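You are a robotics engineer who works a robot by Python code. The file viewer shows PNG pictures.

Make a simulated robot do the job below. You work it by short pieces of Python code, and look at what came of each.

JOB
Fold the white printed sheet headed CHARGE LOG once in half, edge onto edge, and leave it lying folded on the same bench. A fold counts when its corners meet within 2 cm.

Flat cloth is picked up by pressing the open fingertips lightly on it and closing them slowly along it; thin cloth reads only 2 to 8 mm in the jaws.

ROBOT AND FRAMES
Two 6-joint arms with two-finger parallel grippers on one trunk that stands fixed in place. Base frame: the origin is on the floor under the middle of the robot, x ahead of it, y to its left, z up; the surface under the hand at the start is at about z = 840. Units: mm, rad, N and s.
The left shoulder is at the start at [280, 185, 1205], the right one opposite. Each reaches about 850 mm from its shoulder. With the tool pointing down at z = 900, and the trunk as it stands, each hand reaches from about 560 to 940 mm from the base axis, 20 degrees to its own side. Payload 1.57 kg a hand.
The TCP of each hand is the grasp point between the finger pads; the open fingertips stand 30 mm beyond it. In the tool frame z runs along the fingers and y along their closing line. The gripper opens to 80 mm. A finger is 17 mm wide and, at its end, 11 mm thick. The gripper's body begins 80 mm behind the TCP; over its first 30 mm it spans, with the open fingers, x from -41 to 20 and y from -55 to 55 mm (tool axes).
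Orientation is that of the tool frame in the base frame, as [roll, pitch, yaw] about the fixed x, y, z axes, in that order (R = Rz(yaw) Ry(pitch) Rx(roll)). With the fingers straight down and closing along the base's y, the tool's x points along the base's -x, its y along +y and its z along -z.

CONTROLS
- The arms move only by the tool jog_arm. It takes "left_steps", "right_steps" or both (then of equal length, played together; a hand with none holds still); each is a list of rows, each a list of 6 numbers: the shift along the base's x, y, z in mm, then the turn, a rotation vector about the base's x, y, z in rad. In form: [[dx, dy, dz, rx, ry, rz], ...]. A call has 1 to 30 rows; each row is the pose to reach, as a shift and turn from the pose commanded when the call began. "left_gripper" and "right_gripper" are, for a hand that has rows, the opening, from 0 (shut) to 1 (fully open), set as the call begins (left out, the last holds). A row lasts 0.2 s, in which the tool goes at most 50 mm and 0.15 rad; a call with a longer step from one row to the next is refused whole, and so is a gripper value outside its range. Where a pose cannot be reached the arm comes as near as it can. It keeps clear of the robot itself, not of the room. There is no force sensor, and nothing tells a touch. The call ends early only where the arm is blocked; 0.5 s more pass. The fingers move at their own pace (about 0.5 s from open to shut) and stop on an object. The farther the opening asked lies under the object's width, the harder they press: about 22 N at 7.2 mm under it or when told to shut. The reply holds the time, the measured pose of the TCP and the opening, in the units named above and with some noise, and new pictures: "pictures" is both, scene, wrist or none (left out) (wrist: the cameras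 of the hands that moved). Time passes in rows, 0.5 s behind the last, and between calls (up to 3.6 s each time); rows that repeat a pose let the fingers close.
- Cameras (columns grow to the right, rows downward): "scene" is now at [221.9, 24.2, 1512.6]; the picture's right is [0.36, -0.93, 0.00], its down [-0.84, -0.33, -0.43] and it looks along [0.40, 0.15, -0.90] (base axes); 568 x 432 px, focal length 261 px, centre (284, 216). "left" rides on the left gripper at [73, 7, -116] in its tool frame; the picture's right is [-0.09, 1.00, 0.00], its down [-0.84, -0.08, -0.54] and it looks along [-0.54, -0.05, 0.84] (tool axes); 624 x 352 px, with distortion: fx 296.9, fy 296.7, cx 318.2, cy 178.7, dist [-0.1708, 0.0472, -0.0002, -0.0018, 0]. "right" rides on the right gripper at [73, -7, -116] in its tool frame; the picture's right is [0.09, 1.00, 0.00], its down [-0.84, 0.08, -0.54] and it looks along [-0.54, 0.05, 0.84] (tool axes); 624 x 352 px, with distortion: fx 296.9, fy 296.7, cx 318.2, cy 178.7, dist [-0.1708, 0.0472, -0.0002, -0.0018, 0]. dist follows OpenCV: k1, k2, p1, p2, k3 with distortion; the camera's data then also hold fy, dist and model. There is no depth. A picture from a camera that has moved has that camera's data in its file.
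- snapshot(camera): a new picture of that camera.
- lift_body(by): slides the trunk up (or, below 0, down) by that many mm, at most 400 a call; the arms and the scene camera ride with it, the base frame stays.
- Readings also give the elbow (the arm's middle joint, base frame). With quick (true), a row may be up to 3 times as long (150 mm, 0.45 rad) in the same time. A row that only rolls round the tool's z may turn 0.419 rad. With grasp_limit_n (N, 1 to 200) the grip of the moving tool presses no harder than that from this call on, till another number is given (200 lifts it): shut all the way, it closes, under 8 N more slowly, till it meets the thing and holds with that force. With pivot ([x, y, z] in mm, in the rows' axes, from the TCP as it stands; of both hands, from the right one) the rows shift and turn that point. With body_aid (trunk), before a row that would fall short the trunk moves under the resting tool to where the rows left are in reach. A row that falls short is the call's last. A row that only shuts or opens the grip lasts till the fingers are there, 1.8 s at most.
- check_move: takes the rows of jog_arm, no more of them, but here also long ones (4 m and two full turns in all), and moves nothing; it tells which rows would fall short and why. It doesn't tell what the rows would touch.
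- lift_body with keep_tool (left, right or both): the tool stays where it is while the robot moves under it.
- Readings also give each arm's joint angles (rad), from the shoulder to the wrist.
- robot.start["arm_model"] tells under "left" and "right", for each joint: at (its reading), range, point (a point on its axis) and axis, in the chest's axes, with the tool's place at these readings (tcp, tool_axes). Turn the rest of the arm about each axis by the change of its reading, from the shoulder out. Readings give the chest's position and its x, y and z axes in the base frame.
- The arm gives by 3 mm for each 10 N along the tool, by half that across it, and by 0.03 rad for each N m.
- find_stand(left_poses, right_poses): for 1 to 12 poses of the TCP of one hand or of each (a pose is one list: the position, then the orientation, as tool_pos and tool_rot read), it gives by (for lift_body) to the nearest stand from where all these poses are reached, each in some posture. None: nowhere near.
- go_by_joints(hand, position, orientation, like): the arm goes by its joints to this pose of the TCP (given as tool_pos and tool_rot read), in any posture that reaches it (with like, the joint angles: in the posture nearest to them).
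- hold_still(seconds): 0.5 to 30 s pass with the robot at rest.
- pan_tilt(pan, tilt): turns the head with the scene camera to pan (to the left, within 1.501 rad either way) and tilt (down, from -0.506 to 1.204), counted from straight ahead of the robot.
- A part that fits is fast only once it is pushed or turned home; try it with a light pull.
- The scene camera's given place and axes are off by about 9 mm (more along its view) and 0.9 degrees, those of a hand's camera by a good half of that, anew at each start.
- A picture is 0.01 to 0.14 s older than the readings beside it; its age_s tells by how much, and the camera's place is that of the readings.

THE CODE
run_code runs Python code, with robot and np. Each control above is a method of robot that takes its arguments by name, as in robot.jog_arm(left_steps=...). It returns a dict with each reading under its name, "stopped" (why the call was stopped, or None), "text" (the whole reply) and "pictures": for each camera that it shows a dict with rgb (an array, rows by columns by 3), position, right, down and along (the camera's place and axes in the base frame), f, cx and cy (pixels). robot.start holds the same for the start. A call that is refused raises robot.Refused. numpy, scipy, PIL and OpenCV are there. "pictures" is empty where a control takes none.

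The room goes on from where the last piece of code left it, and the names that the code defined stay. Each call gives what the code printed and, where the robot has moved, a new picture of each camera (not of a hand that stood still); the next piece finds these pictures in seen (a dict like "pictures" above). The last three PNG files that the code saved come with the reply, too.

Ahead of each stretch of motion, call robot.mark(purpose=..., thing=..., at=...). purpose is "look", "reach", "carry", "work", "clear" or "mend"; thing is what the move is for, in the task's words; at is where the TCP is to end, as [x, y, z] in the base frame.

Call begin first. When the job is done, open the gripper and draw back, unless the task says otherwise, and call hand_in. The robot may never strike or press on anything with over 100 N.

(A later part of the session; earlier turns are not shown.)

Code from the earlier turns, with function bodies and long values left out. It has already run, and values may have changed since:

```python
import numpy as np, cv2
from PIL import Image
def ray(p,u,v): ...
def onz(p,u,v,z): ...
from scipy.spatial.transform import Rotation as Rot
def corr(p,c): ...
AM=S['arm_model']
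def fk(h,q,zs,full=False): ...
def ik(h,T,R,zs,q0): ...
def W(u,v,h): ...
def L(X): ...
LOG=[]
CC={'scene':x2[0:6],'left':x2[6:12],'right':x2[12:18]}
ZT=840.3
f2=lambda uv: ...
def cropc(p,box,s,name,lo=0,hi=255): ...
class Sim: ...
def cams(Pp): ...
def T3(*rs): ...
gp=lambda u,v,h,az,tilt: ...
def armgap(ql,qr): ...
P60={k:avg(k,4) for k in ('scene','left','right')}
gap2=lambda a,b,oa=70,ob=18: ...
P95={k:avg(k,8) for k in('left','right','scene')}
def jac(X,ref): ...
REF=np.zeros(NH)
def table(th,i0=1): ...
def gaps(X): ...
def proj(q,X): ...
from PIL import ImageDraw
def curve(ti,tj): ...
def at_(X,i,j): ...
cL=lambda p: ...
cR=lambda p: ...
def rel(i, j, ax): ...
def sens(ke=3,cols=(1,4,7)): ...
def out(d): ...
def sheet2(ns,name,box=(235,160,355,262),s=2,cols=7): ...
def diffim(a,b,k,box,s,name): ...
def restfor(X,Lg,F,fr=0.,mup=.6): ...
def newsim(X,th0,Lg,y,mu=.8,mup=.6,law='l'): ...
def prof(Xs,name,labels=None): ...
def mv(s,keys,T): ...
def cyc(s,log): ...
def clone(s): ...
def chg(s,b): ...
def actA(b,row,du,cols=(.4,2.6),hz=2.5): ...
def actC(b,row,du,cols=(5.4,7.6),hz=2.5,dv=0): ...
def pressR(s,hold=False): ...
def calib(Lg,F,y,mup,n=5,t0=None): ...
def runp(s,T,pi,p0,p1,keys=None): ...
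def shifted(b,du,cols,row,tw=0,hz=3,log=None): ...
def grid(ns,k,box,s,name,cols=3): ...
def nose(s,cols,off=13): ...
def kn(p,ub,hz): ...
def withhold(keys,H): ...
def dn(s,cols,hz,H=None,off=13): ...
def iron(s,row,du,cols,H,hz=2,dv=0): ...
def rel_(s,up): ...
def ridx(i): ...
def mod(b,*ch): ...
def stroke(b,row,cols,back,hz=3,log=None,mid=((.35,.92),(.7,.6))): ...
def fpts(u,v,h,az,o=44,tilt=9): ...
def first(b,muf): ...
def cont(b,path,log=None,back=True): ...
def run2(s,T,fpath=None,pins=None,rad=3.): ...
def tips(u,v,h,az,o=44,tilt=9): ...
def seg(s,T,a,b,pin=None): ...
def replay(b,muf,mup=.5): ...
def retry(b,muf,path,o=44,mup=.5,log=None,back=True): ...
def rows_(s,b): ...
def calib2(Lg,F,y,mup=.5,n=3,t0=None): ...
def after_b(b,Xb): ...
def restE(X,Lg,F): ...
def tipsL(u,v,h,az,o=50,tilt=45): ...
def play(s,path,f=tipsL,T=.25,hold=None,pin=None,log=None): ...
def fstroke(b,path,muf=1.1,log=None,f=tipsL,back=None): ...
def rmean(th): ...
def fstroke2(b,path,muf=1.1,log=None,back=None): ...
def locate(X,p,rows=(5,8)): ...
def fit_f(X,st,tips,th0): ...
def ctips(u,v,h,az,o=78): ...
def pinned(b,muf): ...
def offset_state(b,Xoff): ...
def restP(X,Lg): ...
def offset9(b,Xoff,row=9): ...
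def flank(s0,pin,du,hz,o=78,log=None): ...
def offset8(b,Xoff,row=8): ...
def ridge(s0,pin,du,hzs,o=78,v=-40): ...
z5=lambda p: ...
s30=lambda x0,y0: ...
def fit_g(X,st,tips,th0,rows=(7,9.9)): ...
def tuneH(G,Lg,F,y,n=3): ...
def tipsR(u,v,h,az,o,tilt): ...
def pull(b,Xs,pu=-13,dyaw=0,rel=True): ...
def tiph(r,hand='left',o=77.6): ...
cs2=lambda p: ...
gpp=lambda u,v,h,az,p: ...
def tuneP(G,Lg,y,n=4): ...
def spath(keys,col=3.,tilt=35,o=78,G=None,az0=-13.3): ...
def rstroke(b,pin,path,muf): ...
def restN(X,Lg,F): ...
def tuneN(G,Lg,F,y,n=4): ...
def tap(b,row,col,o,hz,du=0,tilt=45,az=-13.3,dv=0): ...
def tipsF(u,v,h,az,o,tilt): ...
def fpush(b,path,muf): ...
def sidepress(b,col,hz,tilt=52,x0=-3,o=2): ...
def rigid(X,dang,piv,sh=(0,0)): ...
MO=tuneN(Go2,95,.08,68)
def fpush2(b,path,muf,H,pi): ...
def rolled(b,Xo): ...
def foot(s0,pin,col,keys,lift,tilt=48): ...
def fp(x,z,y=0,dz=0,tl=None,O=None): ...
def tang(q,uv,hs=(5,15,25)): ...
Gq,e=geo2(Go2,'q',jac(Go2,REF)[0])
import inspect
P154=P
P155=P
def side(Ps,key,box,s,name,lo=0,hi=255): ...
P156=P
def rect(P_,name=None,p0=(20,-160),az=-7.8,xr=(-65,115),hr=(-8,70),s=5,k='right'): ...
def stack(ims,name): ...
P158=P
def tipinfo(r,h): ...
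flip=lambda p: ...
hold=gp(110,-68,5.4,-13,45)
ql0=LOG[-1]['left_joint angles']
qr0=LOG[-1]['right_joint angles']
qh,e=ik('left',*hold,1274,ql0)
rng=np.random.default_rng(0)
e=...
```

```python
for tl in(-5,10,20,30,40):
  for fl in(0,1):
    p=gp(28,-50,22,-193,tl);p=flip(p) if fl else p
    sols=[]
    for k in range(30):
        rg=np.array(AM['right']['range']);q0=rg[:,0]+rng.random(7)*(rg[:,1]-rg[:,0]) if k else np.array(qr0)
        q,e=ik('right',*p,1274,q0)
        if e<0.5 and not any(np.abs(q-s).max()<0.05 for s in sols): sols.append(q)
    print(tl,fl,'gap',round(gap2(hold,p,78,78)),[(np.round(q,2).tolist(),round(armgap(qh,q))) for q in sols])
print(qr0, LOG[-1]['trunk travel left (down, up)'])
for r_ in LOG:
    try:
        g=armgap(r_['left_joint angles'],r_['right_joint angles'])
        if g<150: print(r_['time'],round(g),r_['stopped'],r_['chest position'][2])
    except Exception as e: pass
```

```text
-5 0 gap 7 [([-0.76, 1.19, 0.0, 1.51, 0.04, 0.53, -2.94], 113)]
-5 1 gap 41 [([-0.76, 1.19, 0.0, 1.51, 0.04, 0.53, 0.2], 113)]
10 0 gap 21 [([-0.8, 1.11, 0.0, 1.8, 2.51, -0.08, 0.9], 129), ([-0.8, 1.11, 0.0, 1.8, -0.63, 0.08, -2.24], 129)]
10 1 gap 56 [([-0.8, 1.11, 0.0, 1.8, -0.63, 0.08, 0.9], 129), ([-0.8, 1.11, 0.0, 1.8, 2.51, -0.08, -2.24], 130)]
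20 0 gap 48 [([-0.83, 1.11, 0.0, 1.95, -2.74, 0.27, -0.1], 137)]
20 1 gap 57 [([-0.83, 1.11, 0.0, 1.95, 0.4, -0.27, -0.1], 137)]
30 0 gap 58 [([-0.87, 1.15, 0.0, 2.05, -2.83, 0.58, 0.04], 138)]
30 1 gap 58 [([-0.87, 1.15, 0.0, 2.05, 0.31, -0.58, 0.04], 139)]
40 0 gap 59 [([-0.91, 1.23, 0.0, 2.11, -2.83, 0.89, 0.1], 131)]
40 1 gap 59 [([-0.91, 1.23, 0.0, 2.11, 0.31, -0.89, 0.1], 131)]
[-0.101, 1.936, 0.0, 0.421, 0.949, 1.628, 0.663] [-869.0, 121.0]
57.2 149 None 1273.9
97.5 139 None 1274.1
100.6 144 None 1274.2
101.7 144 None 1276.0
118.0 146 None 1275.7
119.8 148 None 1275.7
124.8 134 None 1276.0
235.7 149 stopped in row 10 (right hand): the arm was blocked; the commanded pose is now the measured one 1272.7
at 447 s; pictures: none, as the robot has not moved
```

```python
import textwrap
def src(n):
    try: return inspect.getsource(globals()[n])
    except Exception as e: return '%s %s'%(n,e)
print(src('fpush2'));print(type(MO),[k for k in dir(MO) if not k.startswith('_')][:40] if not isinstance(MO,dict) else {k:(type(v),getattr(v,'shape',v if np.isscalar(v) else '')) for k,v in MO.items()})
fn=[k for k,v in globals().items() if inspect.isfunction(v)];print(fn)
```

```text
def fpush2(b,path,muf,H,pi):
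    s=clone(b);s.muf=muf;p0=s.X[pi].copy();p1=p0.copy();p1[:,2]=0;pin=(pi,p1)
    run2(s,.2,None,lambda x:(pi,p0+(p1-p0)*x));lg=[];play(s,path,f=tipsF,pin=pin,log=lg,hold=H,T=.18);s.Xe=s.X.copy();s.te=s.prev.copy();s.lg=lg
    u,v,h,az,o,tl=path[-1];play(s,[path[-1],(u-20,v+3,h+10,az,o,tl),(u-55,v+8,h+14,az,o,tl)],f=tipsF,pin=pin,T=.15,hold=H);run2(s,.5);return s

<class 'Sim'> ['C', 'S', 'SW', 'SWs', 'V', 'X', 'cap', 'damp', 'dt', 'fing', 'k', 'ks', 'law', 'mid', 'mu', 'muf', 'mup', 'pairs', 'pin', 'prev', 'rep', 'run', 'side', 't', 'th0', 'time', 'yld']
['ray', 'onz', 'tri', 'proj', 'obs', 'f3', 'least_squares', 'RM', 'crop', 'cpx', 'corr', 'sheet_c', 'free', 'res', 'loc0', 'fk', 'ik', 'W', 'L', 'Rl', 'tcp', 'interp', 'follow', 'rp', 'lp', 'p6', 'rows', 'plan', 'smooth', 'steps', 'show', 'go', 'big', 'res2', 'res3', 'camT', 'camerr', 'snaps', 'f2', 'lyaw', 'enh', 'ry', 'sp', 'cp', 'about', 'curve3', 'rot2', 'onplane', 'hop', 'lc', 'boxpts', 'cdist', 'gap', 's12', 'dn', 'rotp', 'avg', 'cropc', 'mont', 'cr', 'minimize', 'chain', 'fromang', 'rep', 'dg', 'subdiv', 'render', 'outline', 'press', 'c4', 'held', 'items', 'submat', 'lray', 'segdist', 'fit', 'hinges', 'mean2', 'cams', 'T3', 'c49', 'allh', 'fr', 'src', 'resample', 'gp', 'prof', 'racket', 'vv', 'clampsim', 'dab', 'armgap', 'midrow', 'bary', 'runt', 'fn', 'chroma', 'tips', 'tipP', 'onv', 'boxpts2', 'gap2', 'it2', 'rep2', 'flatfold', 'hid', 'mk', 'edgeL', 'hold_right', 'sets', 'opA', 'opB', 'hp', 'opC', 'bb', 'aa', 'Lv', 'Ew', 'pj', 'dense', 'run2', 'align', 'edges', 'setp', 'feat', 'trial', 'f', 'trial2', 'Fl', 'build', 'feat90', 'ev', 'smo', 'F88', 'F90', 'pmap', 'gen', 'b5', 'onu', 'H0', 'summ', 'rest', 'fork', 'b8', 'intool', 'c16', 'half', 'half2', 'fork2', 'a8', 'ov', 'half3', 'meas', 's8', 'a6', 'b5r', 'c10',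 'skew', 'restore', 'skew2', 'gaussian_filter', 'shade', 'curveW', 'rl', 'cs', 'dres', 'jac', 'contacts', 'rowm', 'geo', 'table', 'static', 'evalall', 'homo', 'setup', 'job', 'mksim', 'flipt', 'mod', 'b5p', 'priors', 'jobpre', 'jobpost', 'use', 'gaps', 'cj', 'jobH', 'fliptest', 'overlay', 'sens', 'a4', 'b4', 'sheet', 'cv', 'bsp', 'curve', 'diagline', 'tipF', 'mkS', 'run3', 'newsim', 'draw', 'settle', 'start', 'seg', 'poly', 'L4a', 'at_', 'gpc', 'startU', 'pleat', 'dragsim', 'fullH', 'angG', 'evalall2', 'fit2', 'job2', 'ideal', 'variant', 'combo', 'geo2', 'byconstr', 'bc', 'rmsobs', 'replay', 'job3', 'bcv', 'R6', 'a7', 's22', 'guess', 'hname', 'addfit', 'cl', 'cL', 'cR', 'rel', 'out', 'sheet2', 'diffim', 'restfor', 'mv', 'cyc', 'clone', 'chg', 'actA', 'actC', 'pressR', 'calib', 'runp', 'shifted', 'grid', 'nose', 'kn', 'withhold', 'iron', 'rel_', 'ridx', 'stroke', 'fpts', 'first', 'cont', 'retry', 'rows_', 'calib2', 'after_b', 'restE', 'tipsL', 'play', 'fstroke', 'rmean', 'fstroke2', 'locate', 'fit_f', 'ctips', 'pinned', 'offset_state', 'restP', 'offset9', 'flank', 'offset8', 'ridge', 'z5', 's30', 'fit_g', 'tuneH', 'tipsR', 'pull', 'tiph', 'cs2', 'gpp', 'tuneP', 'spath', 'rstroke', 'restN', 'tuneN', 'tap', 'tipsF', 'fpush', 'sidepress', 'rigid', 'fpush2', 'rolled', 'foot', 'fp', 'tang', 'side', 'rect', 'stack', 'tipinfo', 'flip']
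at 447 s; pictures: none, as the robot has not moved
```

```python
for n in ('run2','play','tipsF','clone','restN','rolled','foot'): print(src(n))
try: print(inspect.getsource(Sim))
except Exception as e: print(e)
print({k:(getattr(MO,k) if np.isscalar(getattr(MO,k)) else getattr(getattr(MO,k),'shape',None)) for k in MO.__dict__})
```

```text
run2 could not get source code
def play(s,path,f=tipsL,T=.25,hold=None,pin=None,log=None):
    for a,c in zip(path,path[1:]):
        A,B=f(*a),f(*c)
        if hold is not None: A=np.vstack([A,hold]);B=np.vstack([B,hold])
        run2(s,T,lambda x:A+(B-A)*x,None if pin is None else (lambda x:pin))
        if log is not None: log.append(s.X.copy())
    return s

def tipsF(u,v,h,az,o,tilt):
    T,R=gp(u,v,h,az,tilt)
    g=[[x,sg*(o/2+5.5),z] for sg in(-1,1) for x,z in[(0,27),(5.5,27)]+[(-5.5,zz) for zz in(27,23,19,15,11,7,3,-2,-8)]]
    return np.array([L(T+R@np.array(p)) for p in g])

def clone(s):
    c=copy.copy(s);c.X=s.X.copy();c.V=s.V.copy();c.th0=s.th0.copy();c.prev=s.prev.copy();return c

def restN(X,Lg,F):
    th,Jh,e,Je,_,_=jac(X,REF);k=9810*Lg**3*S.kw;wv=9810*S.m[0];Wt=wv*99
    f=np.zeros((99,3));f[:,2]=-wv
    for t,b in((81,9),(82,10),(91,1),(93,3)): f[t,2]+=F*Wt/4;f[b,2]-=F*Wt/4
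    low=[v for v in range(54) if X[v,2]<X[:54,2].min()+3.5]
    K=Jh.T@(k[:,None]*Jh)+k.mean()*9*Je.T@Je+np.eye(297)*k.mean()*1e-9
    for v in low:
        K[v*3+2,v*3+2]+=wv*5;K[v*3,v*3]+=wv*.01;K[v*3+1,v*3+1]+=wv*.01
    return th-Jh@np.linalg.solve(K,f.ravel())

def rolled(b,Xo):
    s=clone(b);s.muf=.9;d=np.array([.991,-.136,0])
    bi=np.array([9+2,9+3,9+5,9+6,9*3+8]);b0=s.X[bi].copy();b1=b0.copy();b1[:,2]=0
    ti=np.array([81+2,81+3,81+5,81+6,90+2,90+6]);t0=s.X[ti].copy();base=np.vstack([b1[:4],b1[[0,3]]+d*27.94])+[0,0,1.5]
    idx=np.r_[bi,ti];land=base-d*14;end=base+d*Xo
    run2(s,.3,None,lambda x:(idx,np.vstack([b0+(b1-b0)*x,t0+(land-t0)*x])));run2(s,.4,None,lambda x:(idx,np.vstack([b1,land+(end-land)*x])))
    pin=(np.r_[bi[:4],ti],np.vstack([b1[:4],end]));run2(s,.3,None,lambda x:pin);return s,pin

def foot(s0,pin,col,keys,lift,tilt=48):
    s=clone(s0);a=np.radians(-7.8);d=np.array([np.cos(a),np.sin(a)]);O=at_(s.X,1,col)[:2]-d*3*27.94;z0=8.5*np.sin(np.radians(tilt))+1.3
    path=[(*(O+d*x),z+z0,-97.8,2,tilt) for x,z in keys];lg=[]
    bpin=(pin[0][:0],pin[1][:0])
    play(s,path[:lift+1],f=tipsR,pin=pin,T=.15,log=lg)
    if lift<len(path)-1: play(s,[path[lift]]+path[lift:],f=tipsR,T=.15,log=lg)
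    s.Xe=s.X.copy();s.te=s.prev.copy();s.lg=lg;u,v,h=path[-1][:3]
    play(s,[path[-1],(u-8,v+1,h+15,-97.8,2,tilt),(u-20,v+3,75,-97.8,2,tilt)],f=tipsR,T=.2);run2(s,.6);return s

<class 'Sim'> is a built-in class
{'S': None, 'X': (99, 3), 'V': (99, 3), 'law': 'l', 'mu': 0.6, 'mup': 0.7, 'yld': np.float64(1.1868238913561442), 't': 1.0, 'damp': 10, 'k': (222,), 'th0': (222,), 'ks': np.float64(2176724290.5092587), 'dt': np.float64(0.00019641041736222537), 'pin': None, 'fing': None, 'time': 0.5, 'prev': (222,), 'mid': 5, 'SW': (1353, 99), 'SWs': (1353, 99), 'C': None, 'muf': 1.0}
at 447 s; pictures: none, as the robot has not moved
```

```python
import time
print(gaps(MO.X));print(np.round(MO.X.reshape(11,9,3)[3:7,[0,2,4,6,8]]).astype(int).tolist())
print(table(MO.th0,2))
def fpath(s,keys,col,o=78,az=-7.8):
    a=np.radians(az);d=np.array([np.cos(a),np.sin(a)]);O=at_(s.X,4,col)[:2];out=[]
    for x,z,tl in keys:
        t=np.radians(tl);p=O+d*(x+6-8.5*np.cos(t));out.append((p[0],p[1],z+8.5*np.sin(t)+1.4,az,o,tl))
    return out
K0=[(-40,3,22),(-32,3,22),(-28,10,23),(-20,16,25),(-10,19,28),(0,18,33),(7,14,38),(11,10,40)]
H0_=np.array([[500,500,500.]])
def t5(th):
    T_=table(th,2).split('\n');return '\n'.join(l.split('|')[0] for l in T_[1:5])
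for pi,col in(([35],4),([31],4),([32],5)):
    t0=time.time();s=fpush2(MO,fpath(MO,K0,col),1.2,H0_,np.array(pi))
    print('pin',pi,'time',round(time.time()-t0,1))
    for X in s.lg: print('   A',np.round(X[0]),'B',np.round(X[8]),'ridge h',np.round(X[45:54:2,2]),'r4',np.round(np.degrees(jac(X,REF)[0][ridx(4)])) if False else '')
    print(t5(s.te));print('final',gaps(s.X))
```

```text
D-A [-20.   4.  -3.] 21  C-B [-9.  8. 17.] 21 hmax 44
[[[48, 54, 2], [40, 1, 7], [33, -52, 4], [26, -106, 0], [19, -159, 0]], [[20, 58, 4], [13, 5, 3], [6, -49, 1], [-1, -102, 0], [-8, -156, 0]], [[-8, 62, 5], [-14, 8, 8], [-20, -45, 11], [-26, -99, 14], [-28, -153, 19]], [[9, 61, 28], [4, 7, 29], [1, -47, 29], [-6, -98, 33], [-15, -150, 44]]]
r2    2    4   -3    0    0    1    5   15 |d -12 -10   5  -9  -7  -2   1  -4 |c  -5 -12   2   1  -2   7   4
r3    3   -5  -15  -11   -7   -4   -1    1 |d -22  -9  -3  -1   3   6  -2  -1 |c   4  -1  -2  -4  -5   4   3
r4    7   12   14   17   19   19   26   34 |d  -3   0   3   6   7   8  10  11 |c   0  -3  -5  -6  -6  -3  -6
r5  110  111  110  108  106  113   86   66 |d   2   2   3   5  18 -29 -18 -16 |c  -1   0  -1  -2 -12  19  12
r6   40   32   27   19    0    4   30   48 |d -10  -4  -6 -10 -25  20  12  11 |c   8   5   7  18 -15  -8  -7
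r7   35   58   61   67   83   65   52   34 |d  30  -2  -1  -2  -5  -8 -14 -27 |c -18   2   1   3   5   7  11
r8  -12  -54  -57  -47  -36  -34  -37  -10 |d -66  -5  13  10  -4 -18  11  15 |c  33   4 -10  -8   1  10 -18
r9   -2    3   -6  -15   -3    3   -7  -28 |d   2   0  -4  14  -9  -4 -15   2 |c  28  14   0 -21  -5  21   3
pin [35] time 8.9
   A [130.  42.   4.] B [ 101. -169.   12.] ridge h [ 5.  8. 11. 14. 19.] r4 
   A [130.  42.   4.] B [ 101. -169.   12.] ridge h [ 5.  8. 11. 14. 19.] r4 
   A [130.  42.   4.] B [ 101. -169.   12.] ridge h [ 5.  8. 11. 14. 19.] r4 
   A [138.  38.   4.] B [ 101. -173.   12.] ridge h [11. 12. 13. 15. 20.] r4 
   A [145.  33.   5.] B [ 100. -177.   12.] ridge h [14. 14. 17. 21. 25.] r4 
   A [152.  28.   6.] B [  99. -180.   11.] ridge h [13. 12. 18. 22. 28.] r4 
   A [160.  21.   6.] B [  98. -184.   13.] ridge h [ 7.  7. 11. 17. 23.] r4 
r3    6   -2  -10   -9   -5   -3    0    4 
r4   12   18   19   21   27   33   39   47 
r5  130  135  142  138  141  153  142  119 
r6   34   17    8    0  -19  -28   -6   19 
final D-A [-19.   7.  -3.] 21  C-B [-8.  9. 16.] 20 hmax 44
pin [31] time 7.0
   A [130.  42.   5.] B [ 101. -169.   14.] ridge h [ 5.  7. 10. 14. 19.] r4 
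   A [130.  42.   5.] B [ 101. -169.   14.] ridge h [ 5.  7. 10. 14. 19.] r4 
   A [130.  42.   5.] B [ 101. -169.   14.] ridge h [ 4.  7. 10. 14. 19.] r4 
   A [131.  42.   5.] B [ 101. -170.   14.] ridge h [13. 14. 16. 18. 23.] r4 
   A [132.  42.   6.] B [ 101. -170.   13.] ridge h [22. 21. 24. 24. 27.] r4 
   A [132.  42.   6.] B [ 101. -170.   12.] ridge h [19. 19. 23. 25. 28.] r4 
   A [132.  42.   7.] B [ 101. -170.   12.] ridge h [20. 20. 24. 25. 28.] r4 
r3    9    3   -1   -1    0    0    0    2 
r4   32   40   47   54   61   67   68   67 
r5  132  134  140  140  137  148  140  116 
r6    9  -14  -31  -35  -44  -43  -18    7 
final D-A [-20.   4.  -3.] 21  C-B [-9.  8. 17.] 21 hmax 44
pin [32] time 6.9
   A [130.  42.   5.] B [ 101. -169.   13.] ridge h [ 5.  7. 10. 13. 19.] r4 
   A [130.  42.   5.] B [ 101. -169.   13.] ridge h [ 4.  7. 10. 13. 19.] r4 
   A [130.  42.   5.] B [ 101. -169.   13.] ridge h [ 4.  7. 10. 13. 19.] r4 
   A [130.  44.   5.] B [ 103. -168.   14.] ridge h [15. 15. 18. 20. 24.] r4 
   A [130.  44.   6.] B [ 104. -169.   11.] ridge h [20. 20. 23. 25. 27.] r4 
   A [130.  44.   6.] B [ 104. -168.   11.] ridge h [15. 16. 20. 24. 27.] r4 
   A [130.  44.   6.] B [ 103. -169.   10.] ridge h [19. 19. 23. 25. 27.] r4 
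r3   11    4   -2   -2    0    0    0    2 
r4   27   35   42   47   57   65   66   67 
r5  123  124  129  137  138  147  145  138 
r6   25    6  -17  -37  -46  -45  -38  -27 
final D-A [-21.   4.  -3.] 21  C-B [-9.  8. 16.] 20 hmax 43
at 447 s; pictures: none, as the robot has not moved
```

```python
def arckeys(ths,tls,s_=10,pre=1.5,R_=28,h4=1):
    out=[]
    for th,tl in zip(ths,tls):
        a=np.radians(th);t=np.radians(tl);rx,rz=-R_*np.cos(a),h4+R_*np.sin(a)
        out.append((rx-s_*np.sin(t)+(pre-1)*np.cos(t),max(rz-s_*np.cos(t)-(pre-1)*np.sin(t),2),tl))
    return out
from multiprocessing import Pool
import multiprocessing as mp, os
print(os.cpu_count())
def one(a):
    pi,col,ths,tls,s_,pre,muf=a
    k=arckeys(ths,tls,s_,pre);k=[(k[0][0]-10,k[0][1],k[0][2])]+k
    s=fpush2(MO,fpath(MO,k,col),muf,H0_,np.array(pi))
    o='pin %s col %s s %s pre %s mu %s tl %s\n'%(pi,col,s_,pre,muf,tls)
    for X in s.lg[1:]:
        G=X.reshape(11,9,3);dv=G[5]-G[4];d=G[0]-G[3];d[:,2]=0;d/=np.linalg.norm(d,axis=1)[:,None]
        o+='  th %s h4 %s A %s\n'%(np.round(np.degrees(np.arctan2(dv[:,2],-(dv*d).sum(1)))[::2]).astype(int),np.round(G[4,::2,2]).astype(int),np.round(X[0,:2]))
    return o+t5(s.te)+'\nfinal '+gaps(s.X)
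ths=[22,40,60,80,100,115,128]
for a in [([31],4,ths,[22,22,24,26,30,34,38],10,2,1.2),([31],4,ths,[22]*7,10,2,1.2),([35],4,ths,[22,22,24,26,30,34,38],10,2,1.2)]:
    print(one(a))
```

```text
2
pin [31] col 4 s 10 pre 2 mu 1.2 tl [22, 22, 24, 26, 30, 34, 38]
  th [19 29 36 40 54] h4 [5 1 0 1 0] A [132.  41.]
  th [38 50 56 60 71] h4 [5 0 0 1 2] A [133.  41.]
  th [57 70 76 79 88] h4 [4 0 0 2 4] A [134.  40.]
  th [ 78  91  96 100 107] h4 [3 0 0 2 5] A [134.  40.]
  th [ 95 108 112 115 120] h4 [5 0 1 2 6] A [135.  39.]
  th [107 121 126 129 133] h4 [6 1 1 2 7] A [136.  39.]
r3   15   11    1    1    4    3    5   11 
r4  100  111  121  122  123  123  119  115 
r5   70   57   51   51   54   63   50   38 
r6   12    8    2   -5  -16  -12    8   28 
final D-A [-12.   4.  -3.] 13  C-B [2. 6. 8.] 10 hmax 46
pin [31] col 4 s 10 pre 2 mu 1.2 tl [22, 22, 22, 22, 22, 22, 22]
  th [19 29 36 40 54] h4 [5 1 0 1 0] A [132.  41.]
  th [39 50 56 60 71] h4 [4 0 0 1 2] A [133.  41.]
  th [58 71 76 79 88] h4 [4 0 0 2 4] A [134.  40.]
  th [ 81  93  97 100 108] h4 [2 0 0 2 5] A [134.  40.]
  th [ 96 110 115 117 121] h4 [5 0 1 3 7] A [136.  39.]
  th [109 125 131 135 141] h4 [5 0 2 3 8] A [136.  39.]
r3   13   10    0    2    6    5    6   13 
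r4  104  115  125  123  126  128  123  118 
r5   67   53   47   48   50   58   44   31 
r6   11    7    0   -7  -18  -15    5   26 
final D-A [-11.   4.  -3.] 12  C-B [3. 6. 8.] 10 hmax 46
pin [35] col 4 s 10 pre 2 mu 1.2 tl [22, 22, 24, 26, 30, 34, 38]
  th [ 9 16 25 34 48] h4 [10  7  4  1  0] A [134.  40.]
  th [13 22 33 46 62] h4 [14 11  7  2  0] A [142.  36.]
  th [17 29 45 62 78] h4 [16 11  6  1  0] A [150.  30.]
  th [25 44 61 80 95] h4 [12  6  1  0  1] A [157.  25.]
  th [ 33  55  74  95 105] h4 [5 0 0 0 3] A [160.  23.]
  th [ 34  54  88 113 129] h4 [2 0 0 0 6] A [161.  21.]
r3    7    3   -3    1    2    0    0    8 
r4   36   48   55   76   88  101  109  106 
r5  108  108   86   78   77   75   52   36 
r6   28   18   10    2  -10   -6   12   30 
final D-A [-18.  10.  -4.] 21  C-B [-4. 10. 13.] 17 hmax 45
at 447 s; pictures: none, as the robot has not moved
```

```python
tl_=[22,22,23,24,26,28,30]
for a in [([32],5,ths,tl_,10,2,1.2),([32],4,ths,tl_,10,2,1.2),([33],6,ths,tl_,10,2,1.2),([33],5,ths,tl_,10,2,1.2),([33],4,ths,tl_,10,2,1.2),([29],2.3,ths,tl_,10,2,1.2),([29],4,ths,tl_,10,2,1.2),([28],3,ths,tl_,10,2,1.2)]:
    o=one(a).split('\n');print('\n'.join([o[0],o[4],o[6],o[8],o[-1]]))
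```

```text
pin [32] col 5 s 10 pre 2 mu 1.2 tl [22, 22, 23, 24, 26, 28, 30]
  th [ 64  80  95  97 107] h4 [7 2 0 1 3] A [136.  39.]
  th [ 82 103 122 134 150] h4 [10  3  0  3  7] A [142.  34.]
r4   69   86  103  117  118  122  125  126 
final D-A [-15.   9.  -3.] 17  C-B [4. 9. 8.] 13 hmax 46
pin [32] col 4 s 10 pre 2 mu 1.2 tl [22, 22, 23, 24, 26, 28, 30]
  th [ 71  86  93 100 109] h4 [3 0 0 2 5] A [138.  38.]
  th [ 98 115 124 132 140] h4 [4 0 1 2 7] A [140.  36.]
r4   94  105  115  119  120  126  122  117 
final D-A [-12.   6.  -3.] 14  C-B [3. 7. 8.] 11 hmax 46
pin [33] col 6 s 10 pre 2 mu 1.2 tl [22, 22, 23, 24, 26, 28, 30]
  th [ 43  63  84  97 111] h4 [17  9  2  1  2] A [149.  29.]
  th [ 59  84 112 128 150] h4 [16  7  0  2  6] A [151.  28.]
r4   46   63   79   97  112  118  121  125 
final D-A [-16.  11.  -3.] 20  C-B [ 2. 10.  9.] 13 hmax 46
pin [33] col 5 s 10 pre 2 mu 1.2 tl [22, 22, 23, 24, 26, 28, 30]
  th [ 46  66  85  97 112] h4 [8 2 0 1 4] A [145.  32.]
  th [ 66  92 117 134 156] h4 [ 7  1  0  4 10] A [149.  29.]
r4   59   76   91  106  113  115  121  121 
final D-A [-16.  11.  -3.] 19  C-B [ 3. 10.  8.] 13 hmax 46
pin [33] col 4 s 10 pre 2 mu 1.2 tl [22, 22, 23, 24, 26, 28, 30]
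  th [ 45  66  82  99 113] h4 [5 0 0 2 5] A [148.  29.]
  th [ 60  85 106 130 148] h4 [ 4  0  0  3 11] A [158.  21.]
r4   57   72   85   97  104  113  116  113 
final D-A [-16.  10.  -3.] 19  C-B [ 1.  9. 10.] 13 hmax 46
pin [29] col 2.3 s 10 pre 2 mu 1.2 tl [22, 22, 23, 24, 26, 28, 30]
  th [87 89 94 89 92] h4 [0 0 0 4 9] A [133.  40.]
  th [127 125 125 111 105] h4 [ 0  1  0  7 14] A [131.  43.]
r4  127  126  124  124  118  102   88   80 
final D-A [-10.   0.   0.] 10  C-B [-5.  3. 10.] 12 hmax 45
pin [29] col 4 s 10 pre 2 mu 1.2 tl [22, 22, 23, 24, 26, 28, 30]
  th [ 85  97  93  95 101] h4 [3 0 0 2 4] A [131.  42.]
  th [113 128 122 123 126] h4 [4 0 1 1 5] A [131.  43.]
r4  109  119  128  123  120  120  116  111 
final D-A [-10.   2.  -3.] 10  C-B [-0.  5.  7.] 9 hmax 46
pin [28] col 3 s 10 pre 2 mu 1.2 tl [22, 22, 23, 24, 26, 28, 30]
  th [88 81 79 77 80] h4 [0 0 0 0 3] A [131.  47.]
  th [125 106 108 108 109] h4 [ 0  0  0  3 12] A [130.  49.]
r4  125  122  106  105  108  105   92   84 
final D-A [-12.   0.  -0.] 12  C-B [-6.  4. 11.] 13 hmax 45
at 447 s; pictures: none, as the robot has not moved
```

```python
def sols_(h,p,zs=1274,q_=None,n=25):
    out=[]
    for k in range(n):
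        rg=np.array(AM[h]['range']);q0=rg[:,0]+rng.random(7)*(rg[:,1]-rg[:,0]) if k or q_ is None else np.array(q_)
        q,e=ik(h,*p,zs,q0)
        if e<0.5 and not any(np.abs(q-s).max()<0.05 for s in out): out.append(q)
    return out
pushR=gp(25,-25,22,-11,25);qR=sols_('right',pushR,q_=qr0)[0];print(np.round(qR,2))
for az in(60,70,79,90):
  for tl in(55,68):
    p=gp(58,15,5.6,az,tl);ss=sols_('left',p,q_=ql0)
    print(az,tl,'gap',round(gap2(p,pushR,16,78)),[(np.round(q,2).tolist(),round(armgap(q,qR)),np.round(L(fk('left',q,1274,True)[2][5])).tolist(),np.round(L(fk('left',q,1274,True)[2][3])).tolist()) for q in ss])
s0=robot.start['pictures']['scene'];Image.fromarray(s0['rgb']).resize((1420,1080),Image.LANCZOS).save('a.png')
```

```text
[-0.78  1.41  0.    1.03  0.1   1.13  0.16]
60 55 gap 3 [([0.7, 1.43, 0.0, 1.85, 1.19, 0.91, -0.15], 199, [159.0, 191.0, 152.0], [162.0, 191.0, 445.0]), ([0.7, 1.43, 0.0, 1.85, -1.95, -0.91, 2.99], 199, [159.0, 191.0, 152.0], [162.0, 191.0, 445.0])]
60 68 gap 4 [([0.77, 1.58, 0.0, 1.64, 1.06, 1.15, -0.07], 233, [173.0, 215.0, 101.0], [161.0, 214.0, 394.0])]
70 55 gap 1 [([0.74, 1.43, 0.0, 1.95, 1.41, 0.9, -0.29], 206, [127.0, 206.0, 152.0], [163.0, 205.0, 443.0]), ([0.74, 1.43, 0.0, 1.95, -1.73, -0.9, 2.85], 206, [127.0, 206.0, 152.0], [163.0, 205.0, 443.0])]
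70 68 gap 3 [([0.83, 1.58, 0.0, 1.76, 1.23, 1.11, -0.2], 240, [137.0, 232.0, 101.0], [160.0, 233.0, 394.0]), ([0.83, 1.58, 0.0, 1.76, -1.91, -1.11, 2.94], 240, [137.0, 232.0, 101.0], [160.0, 233.0, 394.0])]
79 55 gap 2 [([0.77, 1.45, 0.0, 2.04, 1.62, 0.93, -0.43], 212, [97.0, 214.0, 152.0], [163.0, 215.0, 438.0]), ([0.77, 1.45, 0.0, 2.04, -1.53, -0.93, 2.71], 212, [97.0, 214.0, 152.0], [163.0, 215.0, 438.0])]
79 68 gap 2 [([0.87, 1.6, 0.0, 1.86, 1.4, 1.11, -0.33], 245, [102.0, 241.0, 101.0], [158.0, 248.0, 389.0]), ([0.87, 1.6, 0.0, 1.86, -1.74, -1.11, 2.81], 245, [102.0, 241.0, 101.0], [158.0, 248.0, 389.0])]
90 55 gap 2 [([0.79, 1.49, 0.0, 2.14, 1.86, 1.02, -0.58], 217, [58.0, 218.0, 152.0], [163.0, 222.0, 426.0]), ([0.79, 1.49, 0.0, 2.14, -1.28, -1.02, 2.56], 217, [58.0, 218.0, 152.0], [163.0, 222.0, 426.0])]
90 68 gap 1 [([0.91, 1.63, 0.0, 1.97, 1.61, 1.16, -0.5], 250, [58.0, 245.0, 101.0], [154.0, 261.0, 378.0])]
at 447 s; pictures: a.png
```

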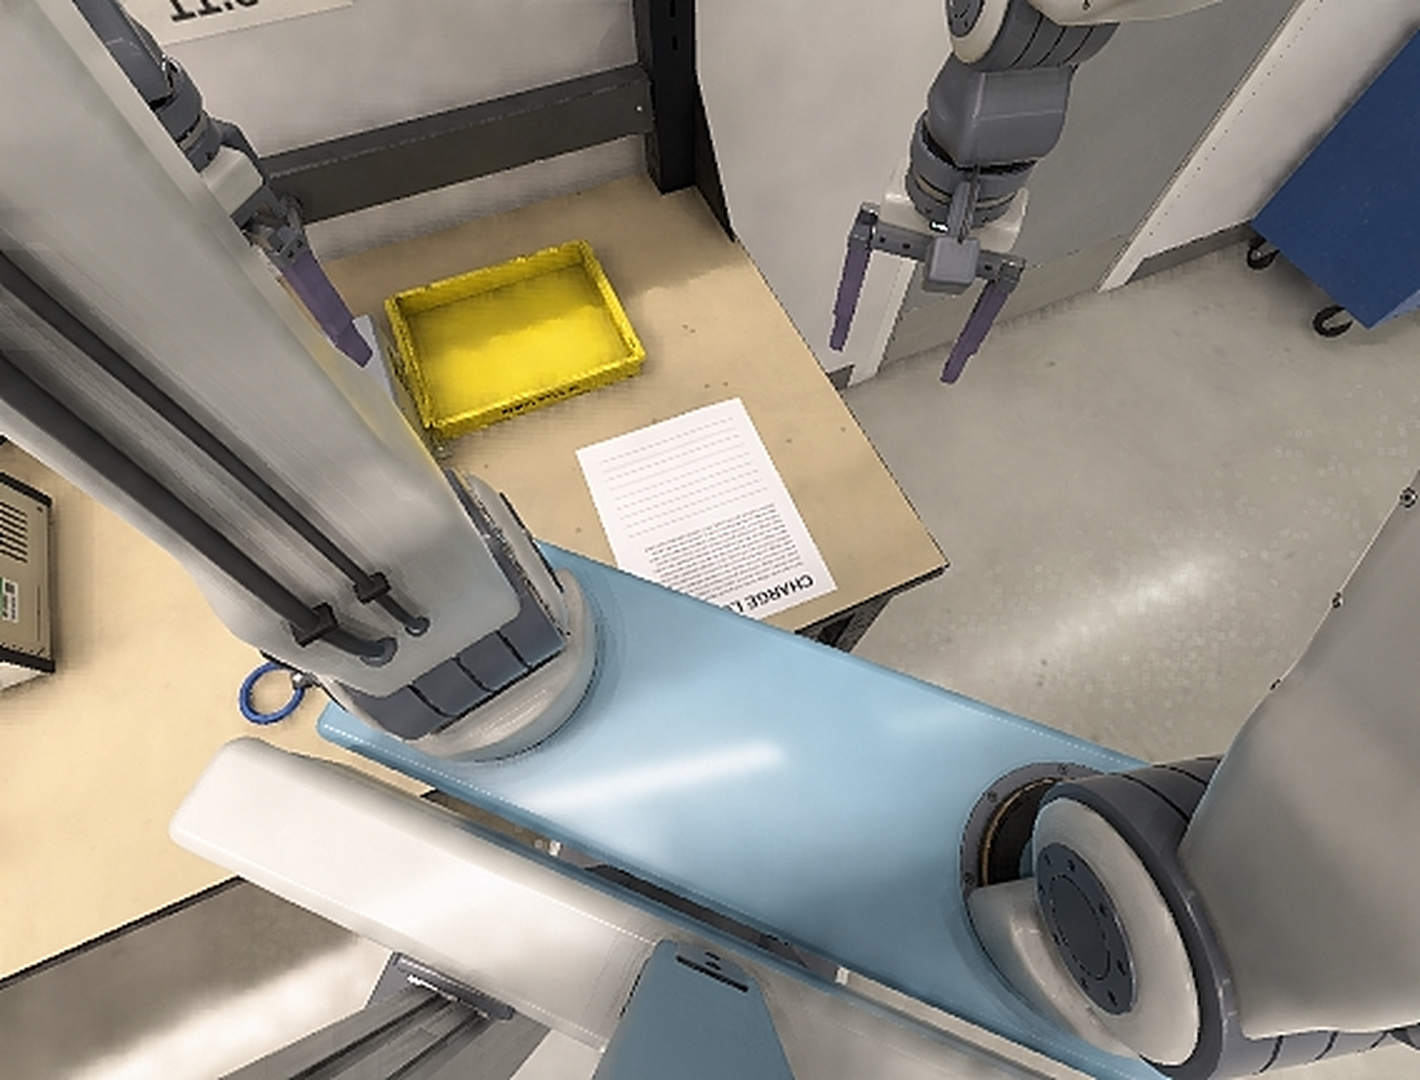

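```python
ql,qr,qs=cams(P158)
cropc(P158['scene'],(40,110,280,330),5,'a.png')
for px in[(103,226),(125,218),(135,285),(122,283)]: print(px,np.round(L(onz(qs,*px,ZT))))
names=[k for k in globals() if k[0]=='P' and k[1:].isdigit() and isinstance(globals()[k],dict)]
names.sort(key=lambda k:int(k[1:]));print(names)
tgt=W(130,240,30)
for k in names:
    for c in('left','right','scene'):
        p=globals()[k].get(c)
        if not isinstance(p,dict) or 'rgb' not in p: continue
        if c=='scene': continue
        d=tgt-np.array(p['position'])
        if d@np.array(p['along'])>0.55*np.linalg.norm(d):
            uv=proj(corr(p,CC[c]),tgt[None])[0]
            if 20<uv[0]<604 and 10<uv[1]<342: print(k,c,np.round(uv),round(np.linalg.norm(d)))
```

```text
(103, 226) [171. 519.   0.]
(125, 218) [174. 453.   0.]
(135, 285) [-47. 456.   0.]
(122, 283) [-27. 488.   0.]
['P1', 'P2', 'P3', 'P4', 'P5', 'P6', 'P7', 'P8', 'P9', 'P10', 'P11', 'P12', 'P13', 'P14', 'P15', 'P16', 'P17', 'P18', 'P19', 'P20', 'P21', 'P22', 'P23', 'P24', 'P25', 'P26', 'P27', 'P28', 'P29', 'P30', 'P32', 'P33', 'P34', 'P35', 'P36', 'P37', 'P38', 'P39', 'P40', 'P41', 'P42', 'P43', 'P44', 'P45', 'P46', 'P47', 'P48', 'P49', 'P50', 'P51', 'P52', 'P53', 'P54', 'P55', 'P56', 'P57', 'P58', 'P59', 'P60', 'P61', 'P62', 'P63', 'P64', 'P70', 'P71', 'P72', 'P73', 'P74', 'P75', 'P76', 'P77', 'P78', 'P79', 'P80', 'P81', 'P82', 'P83', 'P84', 'P85', 'P86', 'P87', 'P88', 'P89', 'P90', 'P91', 'P92', 'P93', 'P94', 'P95', 'P96', 'P97', 'P98', 'P99', 'P100', 'P101', 'P102', 'P103', 'P104', 'P105', 'P106', 'P107', 'P108', 'P109', 'P110', 'P111', 'P112', 'P113', 'P114', 'P115', 'P116', 'P117', 'P118', 'P119', 'P120', 'P121', 'P122', 'P123', 'P124', 'P125', 'P126', 'P127', 'P128', 'P129', 'P130', 'P131', 'P132', 'P133', 'P134', 'P135',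 'P136', 'P137', 'P138', 'P139', 'P140', 'P141', 'P142', 'P143', 'P144', 'P145', 'P146', 'P147', 'P148', 'P149', 'P150', 'P151', 'P152', 'P153', 'P154', 'P155', 'P156', 'P157', 'P158']
Traceback (most recent call last):
  File "code492", line 16, in <module>
    if 20<uv[0]<604 and 10<uv[1]<342: print(k,c,np.round(uv),round(np.linalg.norm(d)))
          ~~^^^
IndexError: invalid index to scalar variable.
at 447 s; pictures: a.png
```

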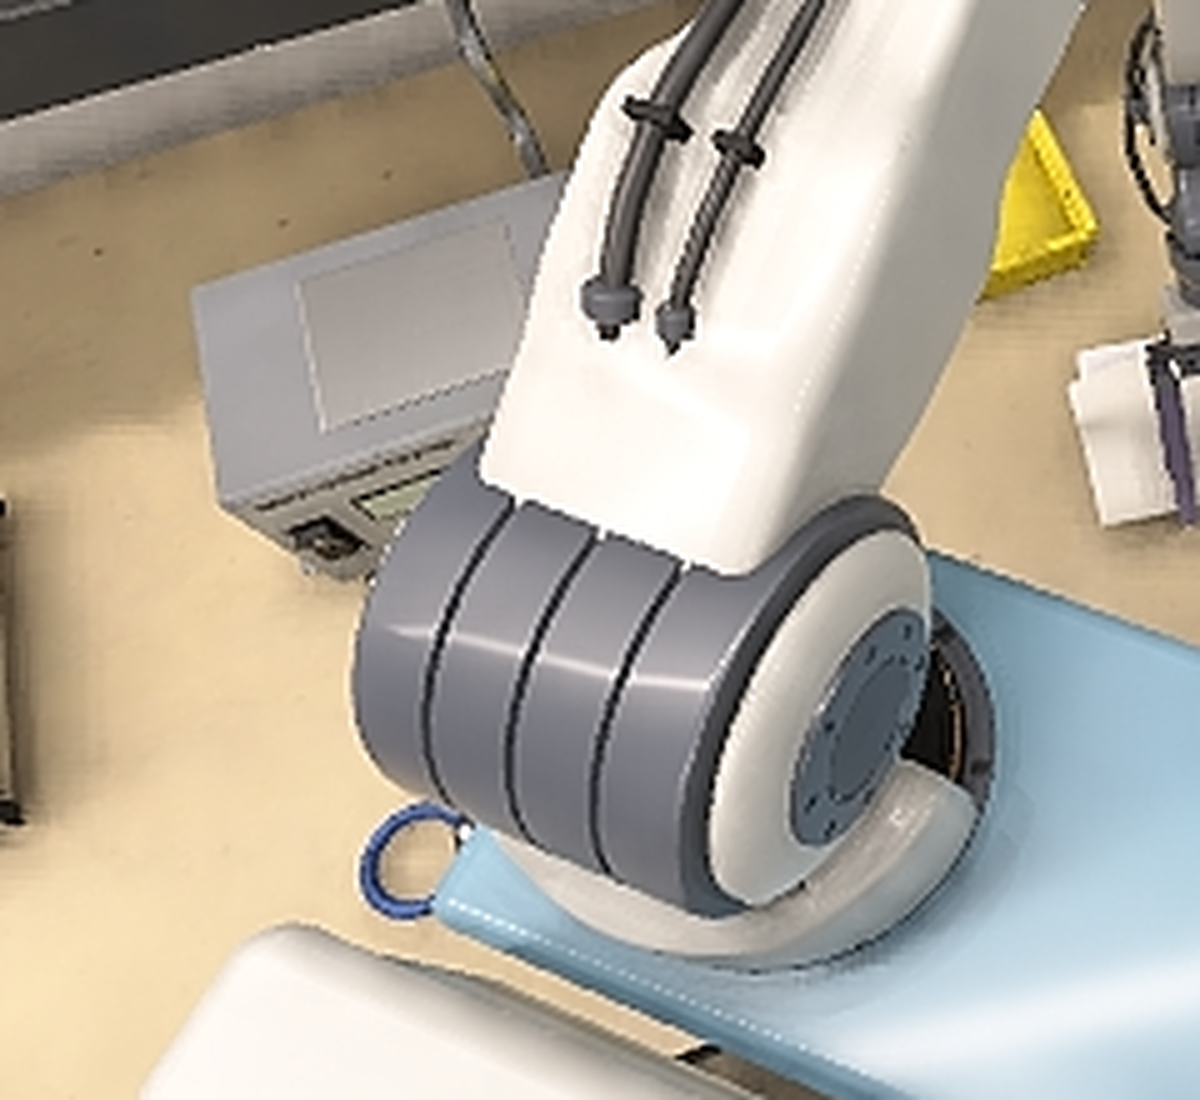

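```python
tgt=W(150,240,40);hits=[]
for k in names:
    for c in('left','right'):
        p=globals()[k].get(c)
        if not isinstance(p,dict) or 'rgb' not in p: continue
        d=tgt-np.array(p['position'])
        if d@np.array(p['along'])>0.55*np.linalg.norm(d):
            uv=np.ravel(proj(corr(p,CC[c]),tgt[None]))
            if 10<uv[0]<614 and 5<uv[1]<347: hits.append((k,c));print(k,c,np.round(uv),round(np.linalg.norm(d)),np.round(L(np.array(p['position']))))
```

```text
P1 right [498.  28.] 532 [-280.  -41.  178.]
P2 right [499.  28.] 534 [-282.  -40.  178.]
P3 right [499.  28.] 534 [-282.  -41.  178.]
P4 right [499.  28.] 534 [-282.  -41.  178.]
P5 right [468.  40.] 514 [-282.  -21.  138.]
P6 right [469.  43.] 523 [-291.  -22.  139.]
P7 right [469.  42.] 523 [-291.  -22.  139.]
P60 right [466. 290.] 525 [-122. -177.  207.]
P61 right [466. 290.] 525 [-121. -177.  207.]
P62 right [466. 290.] 525 [-121. -177.  207.]
P63 right [466. 290.] 525 [-121. -177.  207.]
P64 right [466. 290.] 525 [-121. -177.  207.]
P70 right [466. 290.] 525 [-121. -177.  207.]
P71 right [466. 290.] 525 [-121. -177.  207.]
P72 right [466. 290.] 525 [-121. -177.  207.]
P73 right [466. 290.] 525 [-121. -177.  207.]
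P74 right [466. 290.] 525 [-121. -177.  207.]
P75 right [466. 290.] 525 [-121. -177.  207.]
P76 right [466. 290.] 525 [-121. -177.  207.]
P83 right [575. 345.] 465 [-118.  -96.  217.]
P88 left [217. 296.] 354 [ 116. -111.   68.]
P89 left [203. 309.] 331 [103. -86.  67.]
P90 left [202. 330.] 335 [ 89. -89.  52.]
P91 left [431. 329.] 343 [ 50. -75. 133.]
P92 left [429. 330.] 343 [ 49. -74. 133.]
P93 left [570. 262.] 328 [ 51. -47. 162.]
P94 left [428. 330.] 343 [ 51. -77. 125.]
P95 left [414. 266.] 363 [ 111. -104.  150.]
P100 left [595. 273.] 316 [ 22.  35. 244.]
P107 left [588. 284.] 299 [ 48.  51. 248.]
P107 right [564. 342.] 493 [-140. -109.  234.]
P108 left [588. 284.] 299 [ 48.  51. 248.]
P108 right [564. 342.] 493 [-140. -109.  234.]
P122 right [583. 331.] 492 [-103. -135.  233.]
P123 right [583. 331.] 492 [-103. -135.  233.]
P124 right [613. 315.] 436 [ -27. -120.  210.]
at 447 s; pictures: none, as the robot has not moved
```

```python
def pj2(p,c,pts): return np.array(proj(corr(p,CC[c]),np.array([W(*x) for x in pts]))).reshape(-1,2)
for nm,k,c in(('a','P5','right'),('b','P95','left'),('c','P60','right')):
    p=globals()[k][c];im=Image.fromarray(p['rgb'].astype(np.uint8)).resize((1248,704),Image.LANCZOS);d=ImageDraw.Draw(im)
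    for u in(50,100,150,200):
        for v in(100,150,200,250,300):
            a=pj2(p,c,[(u,v,0),(u,v,0)])[0]*2;d.ellipse([a[0]-2,a[1]-2,a[0]+2,a[1]+2],fill='red')
            if v in(100,300) : d.text((a[0]+3,a[1]),'%d,%d'%(u,v),fill='blue')
    im.save(nm+'.png')
```

```text
at 447 s; pictures: a.png, b.png, c.png
```

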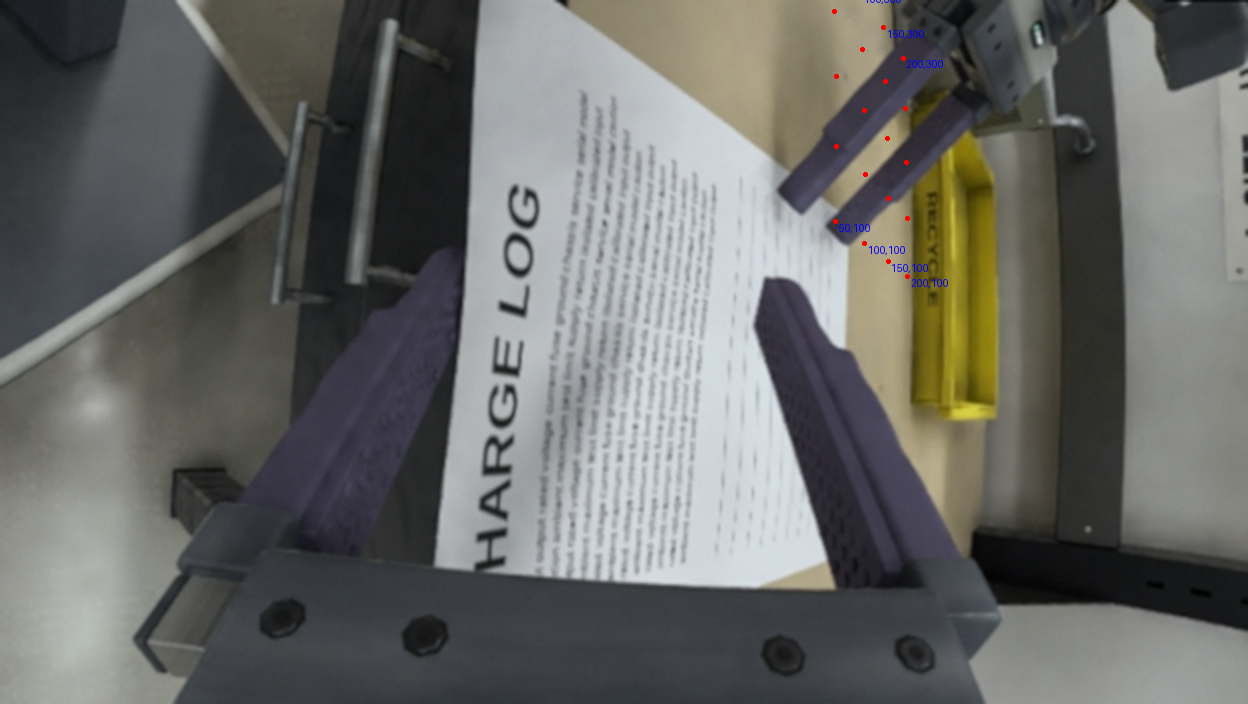

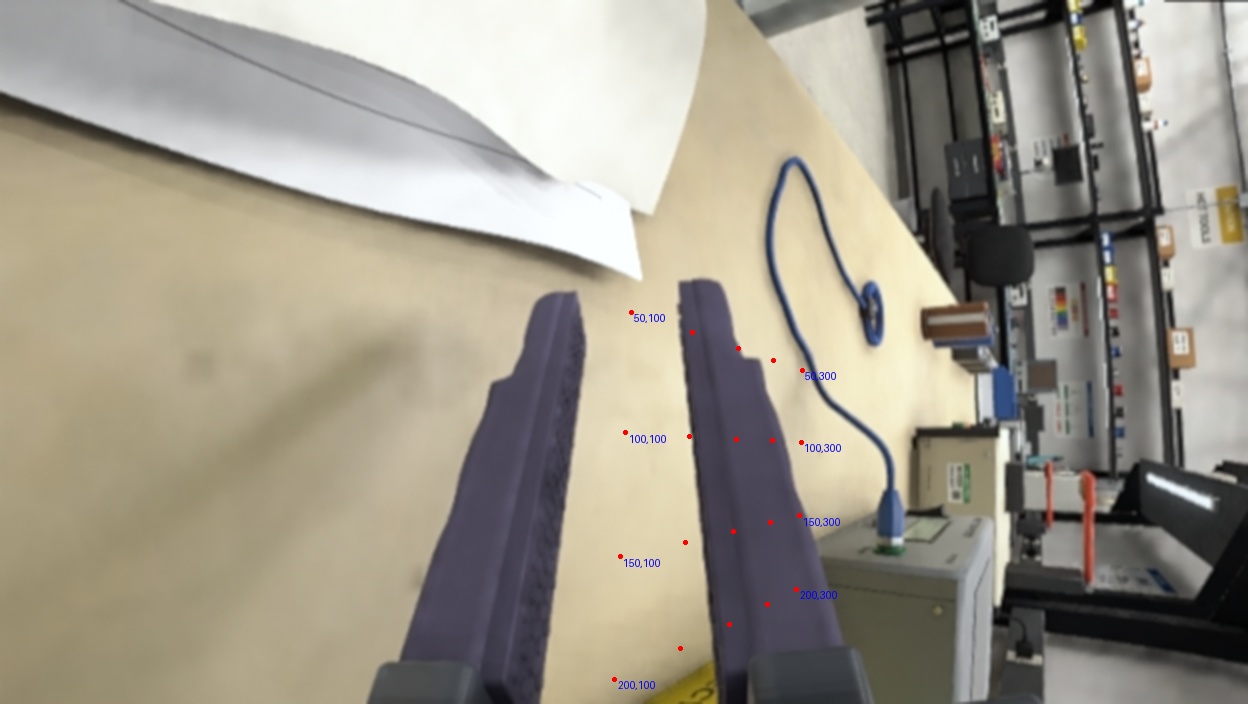

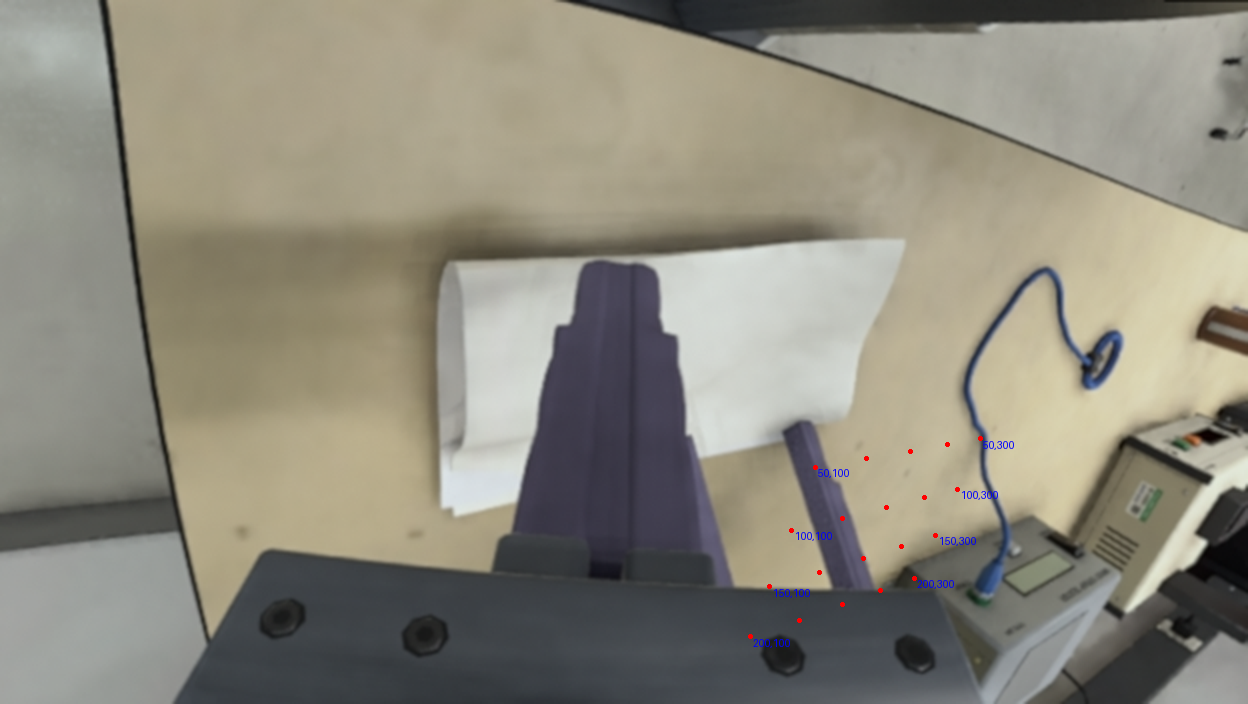

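```python
a=corr(P95['left'],CC['left']);b=corr(P60['right'],CC['right'])
for nm,p1,p2 in(('plug end',(891,490),(998,560)),('socket',(891,548),(982,597)),('box top corner',(962,578),(1008,648)),('cable bend',(882,443),(1005,522)),('cable low',(826,396),(983,468)),('cable far bend',(793,158),(1047,270))):
    print(nm,T3((a,f2(p1)),(b,f2(p2))))
for px in[(770,240),(785,310),(812,365)]: print(np.round(L(onz(a,*f2(px),ZT+3))))
m=AM['left'];print(np.round(m['point']),np.round(m['tcp']))
```

```text
plug end (array([127.9, 291.8,  61.6]), [1.0, 1.0])
socket (array([163.7, 290.3,  64. ]), [0.3, 0.3])
box top corner (array([173.6, 271.7, 107.3]), [0.6, 0.6])
cable bend (array([ 98.4, 295.3,  53. ]), [2.9, 2.9])
cable low (array([ 68.2, 293.4,  16.9]), [2.1, 2.1])
cable far bend (array([-98.1, 276.6,   5.7]), [2.1, 2.1])
[-24. 236.   3.]
[ 16. 260.   3.]
[ 45. 311.   3.]
[[  -0.  185. -100.]
 [  -0.  185.    0.]
 [  -0.  184.   99.]
 [  18.  213.  329.]
 [  72.  292.  300.]
 [ 159.  422.  179.]
 [ 159.  422.  109.]] [159. 422. -46.]
at 447 s; pictures: none, as the robot has not moved
```

```python
a,b,c=cams(P154)
Bp=T3((b,f2((882,353))),(c,cs2((762,72))));Cp=T3((b,f2((876,262))),(c,cs2((755,63))));print(Bp,Cp)
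e154=[(882,353),(800,353),(722,353),(640,350),(585,347),(512,332),(470,319),(440,302),(422,283),(415,260),(419,241),(435,223),(460,210),(497,204),(540,205),(575,210),(612,220),(650,232),(692,247),(733,258),(775,263),(830,264),(876,262)]
def edge3(q,pts,offs,p0=(20,-160),az=-7.0):
    a=np.radians(az);d=np.array([np.cos(a),np.sin(a),0]);n=np.array([-d[1],d[0],0]);out=[]
    for p,o in zip(pts,offs):
        O,D=ray(q,*f2(p));O2=L(O);D2=L(O+D)-O2;t=(o-(O2-[*p0,0])@n)/(D2@n);X=O2+t*D2-[*p0,0];out.append([X@d,X@n,X[2]])
    return np.array(out)
offs=np.r_[np.zeros(7),np.linspace(0,8,16)]
E=edge3(b,e154,offs);print(np.round(E[:,[0,2]],1).tolist());sl=np.r_[0,np.cumsum(np.linalg.norm(np.diff(E,axis=0),axis=1))];print(np.round(sl))
Cq=curve(np.linspace(0,10,200),8)@Gq;print('model length',np.linalg.norm(np.diff(Cq,axis=0),axis=1).sum())
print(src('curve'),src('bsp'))
cropc(P154['right'],(200,85,330,185),10,'a.png',60,220)
```

```text
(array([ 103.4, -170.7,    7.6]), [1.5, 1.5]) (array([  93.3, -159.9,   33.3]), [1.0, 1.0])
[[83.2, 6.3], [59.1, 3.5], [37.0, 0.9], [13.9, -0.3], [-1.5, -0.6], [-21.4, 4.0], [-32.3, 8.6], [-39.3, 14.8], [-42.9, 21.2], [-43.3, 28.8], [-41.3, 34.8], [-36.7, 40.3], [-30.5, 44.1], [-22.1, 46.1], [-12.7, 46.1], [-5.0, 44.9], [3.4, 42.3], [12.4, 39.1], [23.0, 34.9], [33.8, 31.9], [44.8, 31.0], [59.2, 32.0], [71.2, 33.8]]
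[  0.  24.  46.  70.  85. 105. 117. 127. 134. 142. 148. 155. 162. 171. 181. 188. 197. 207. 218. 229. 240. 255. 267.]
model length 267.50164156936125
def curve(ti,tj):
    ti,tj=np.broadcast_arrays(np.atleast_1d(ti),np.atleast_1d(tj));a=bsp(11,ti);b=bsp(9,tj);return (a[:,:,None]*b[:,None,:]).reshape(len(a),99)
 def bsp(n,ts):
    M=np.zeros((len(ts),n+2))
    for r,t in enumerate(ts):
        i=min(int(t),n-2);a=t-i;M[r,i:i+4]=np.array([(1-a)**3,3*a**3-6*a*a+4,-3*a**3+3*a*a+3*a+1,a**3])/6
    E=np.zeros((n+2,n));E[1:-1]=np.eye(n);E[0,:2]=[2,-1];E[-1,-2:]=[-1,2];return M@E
at 447 s; pictures: a.png
```

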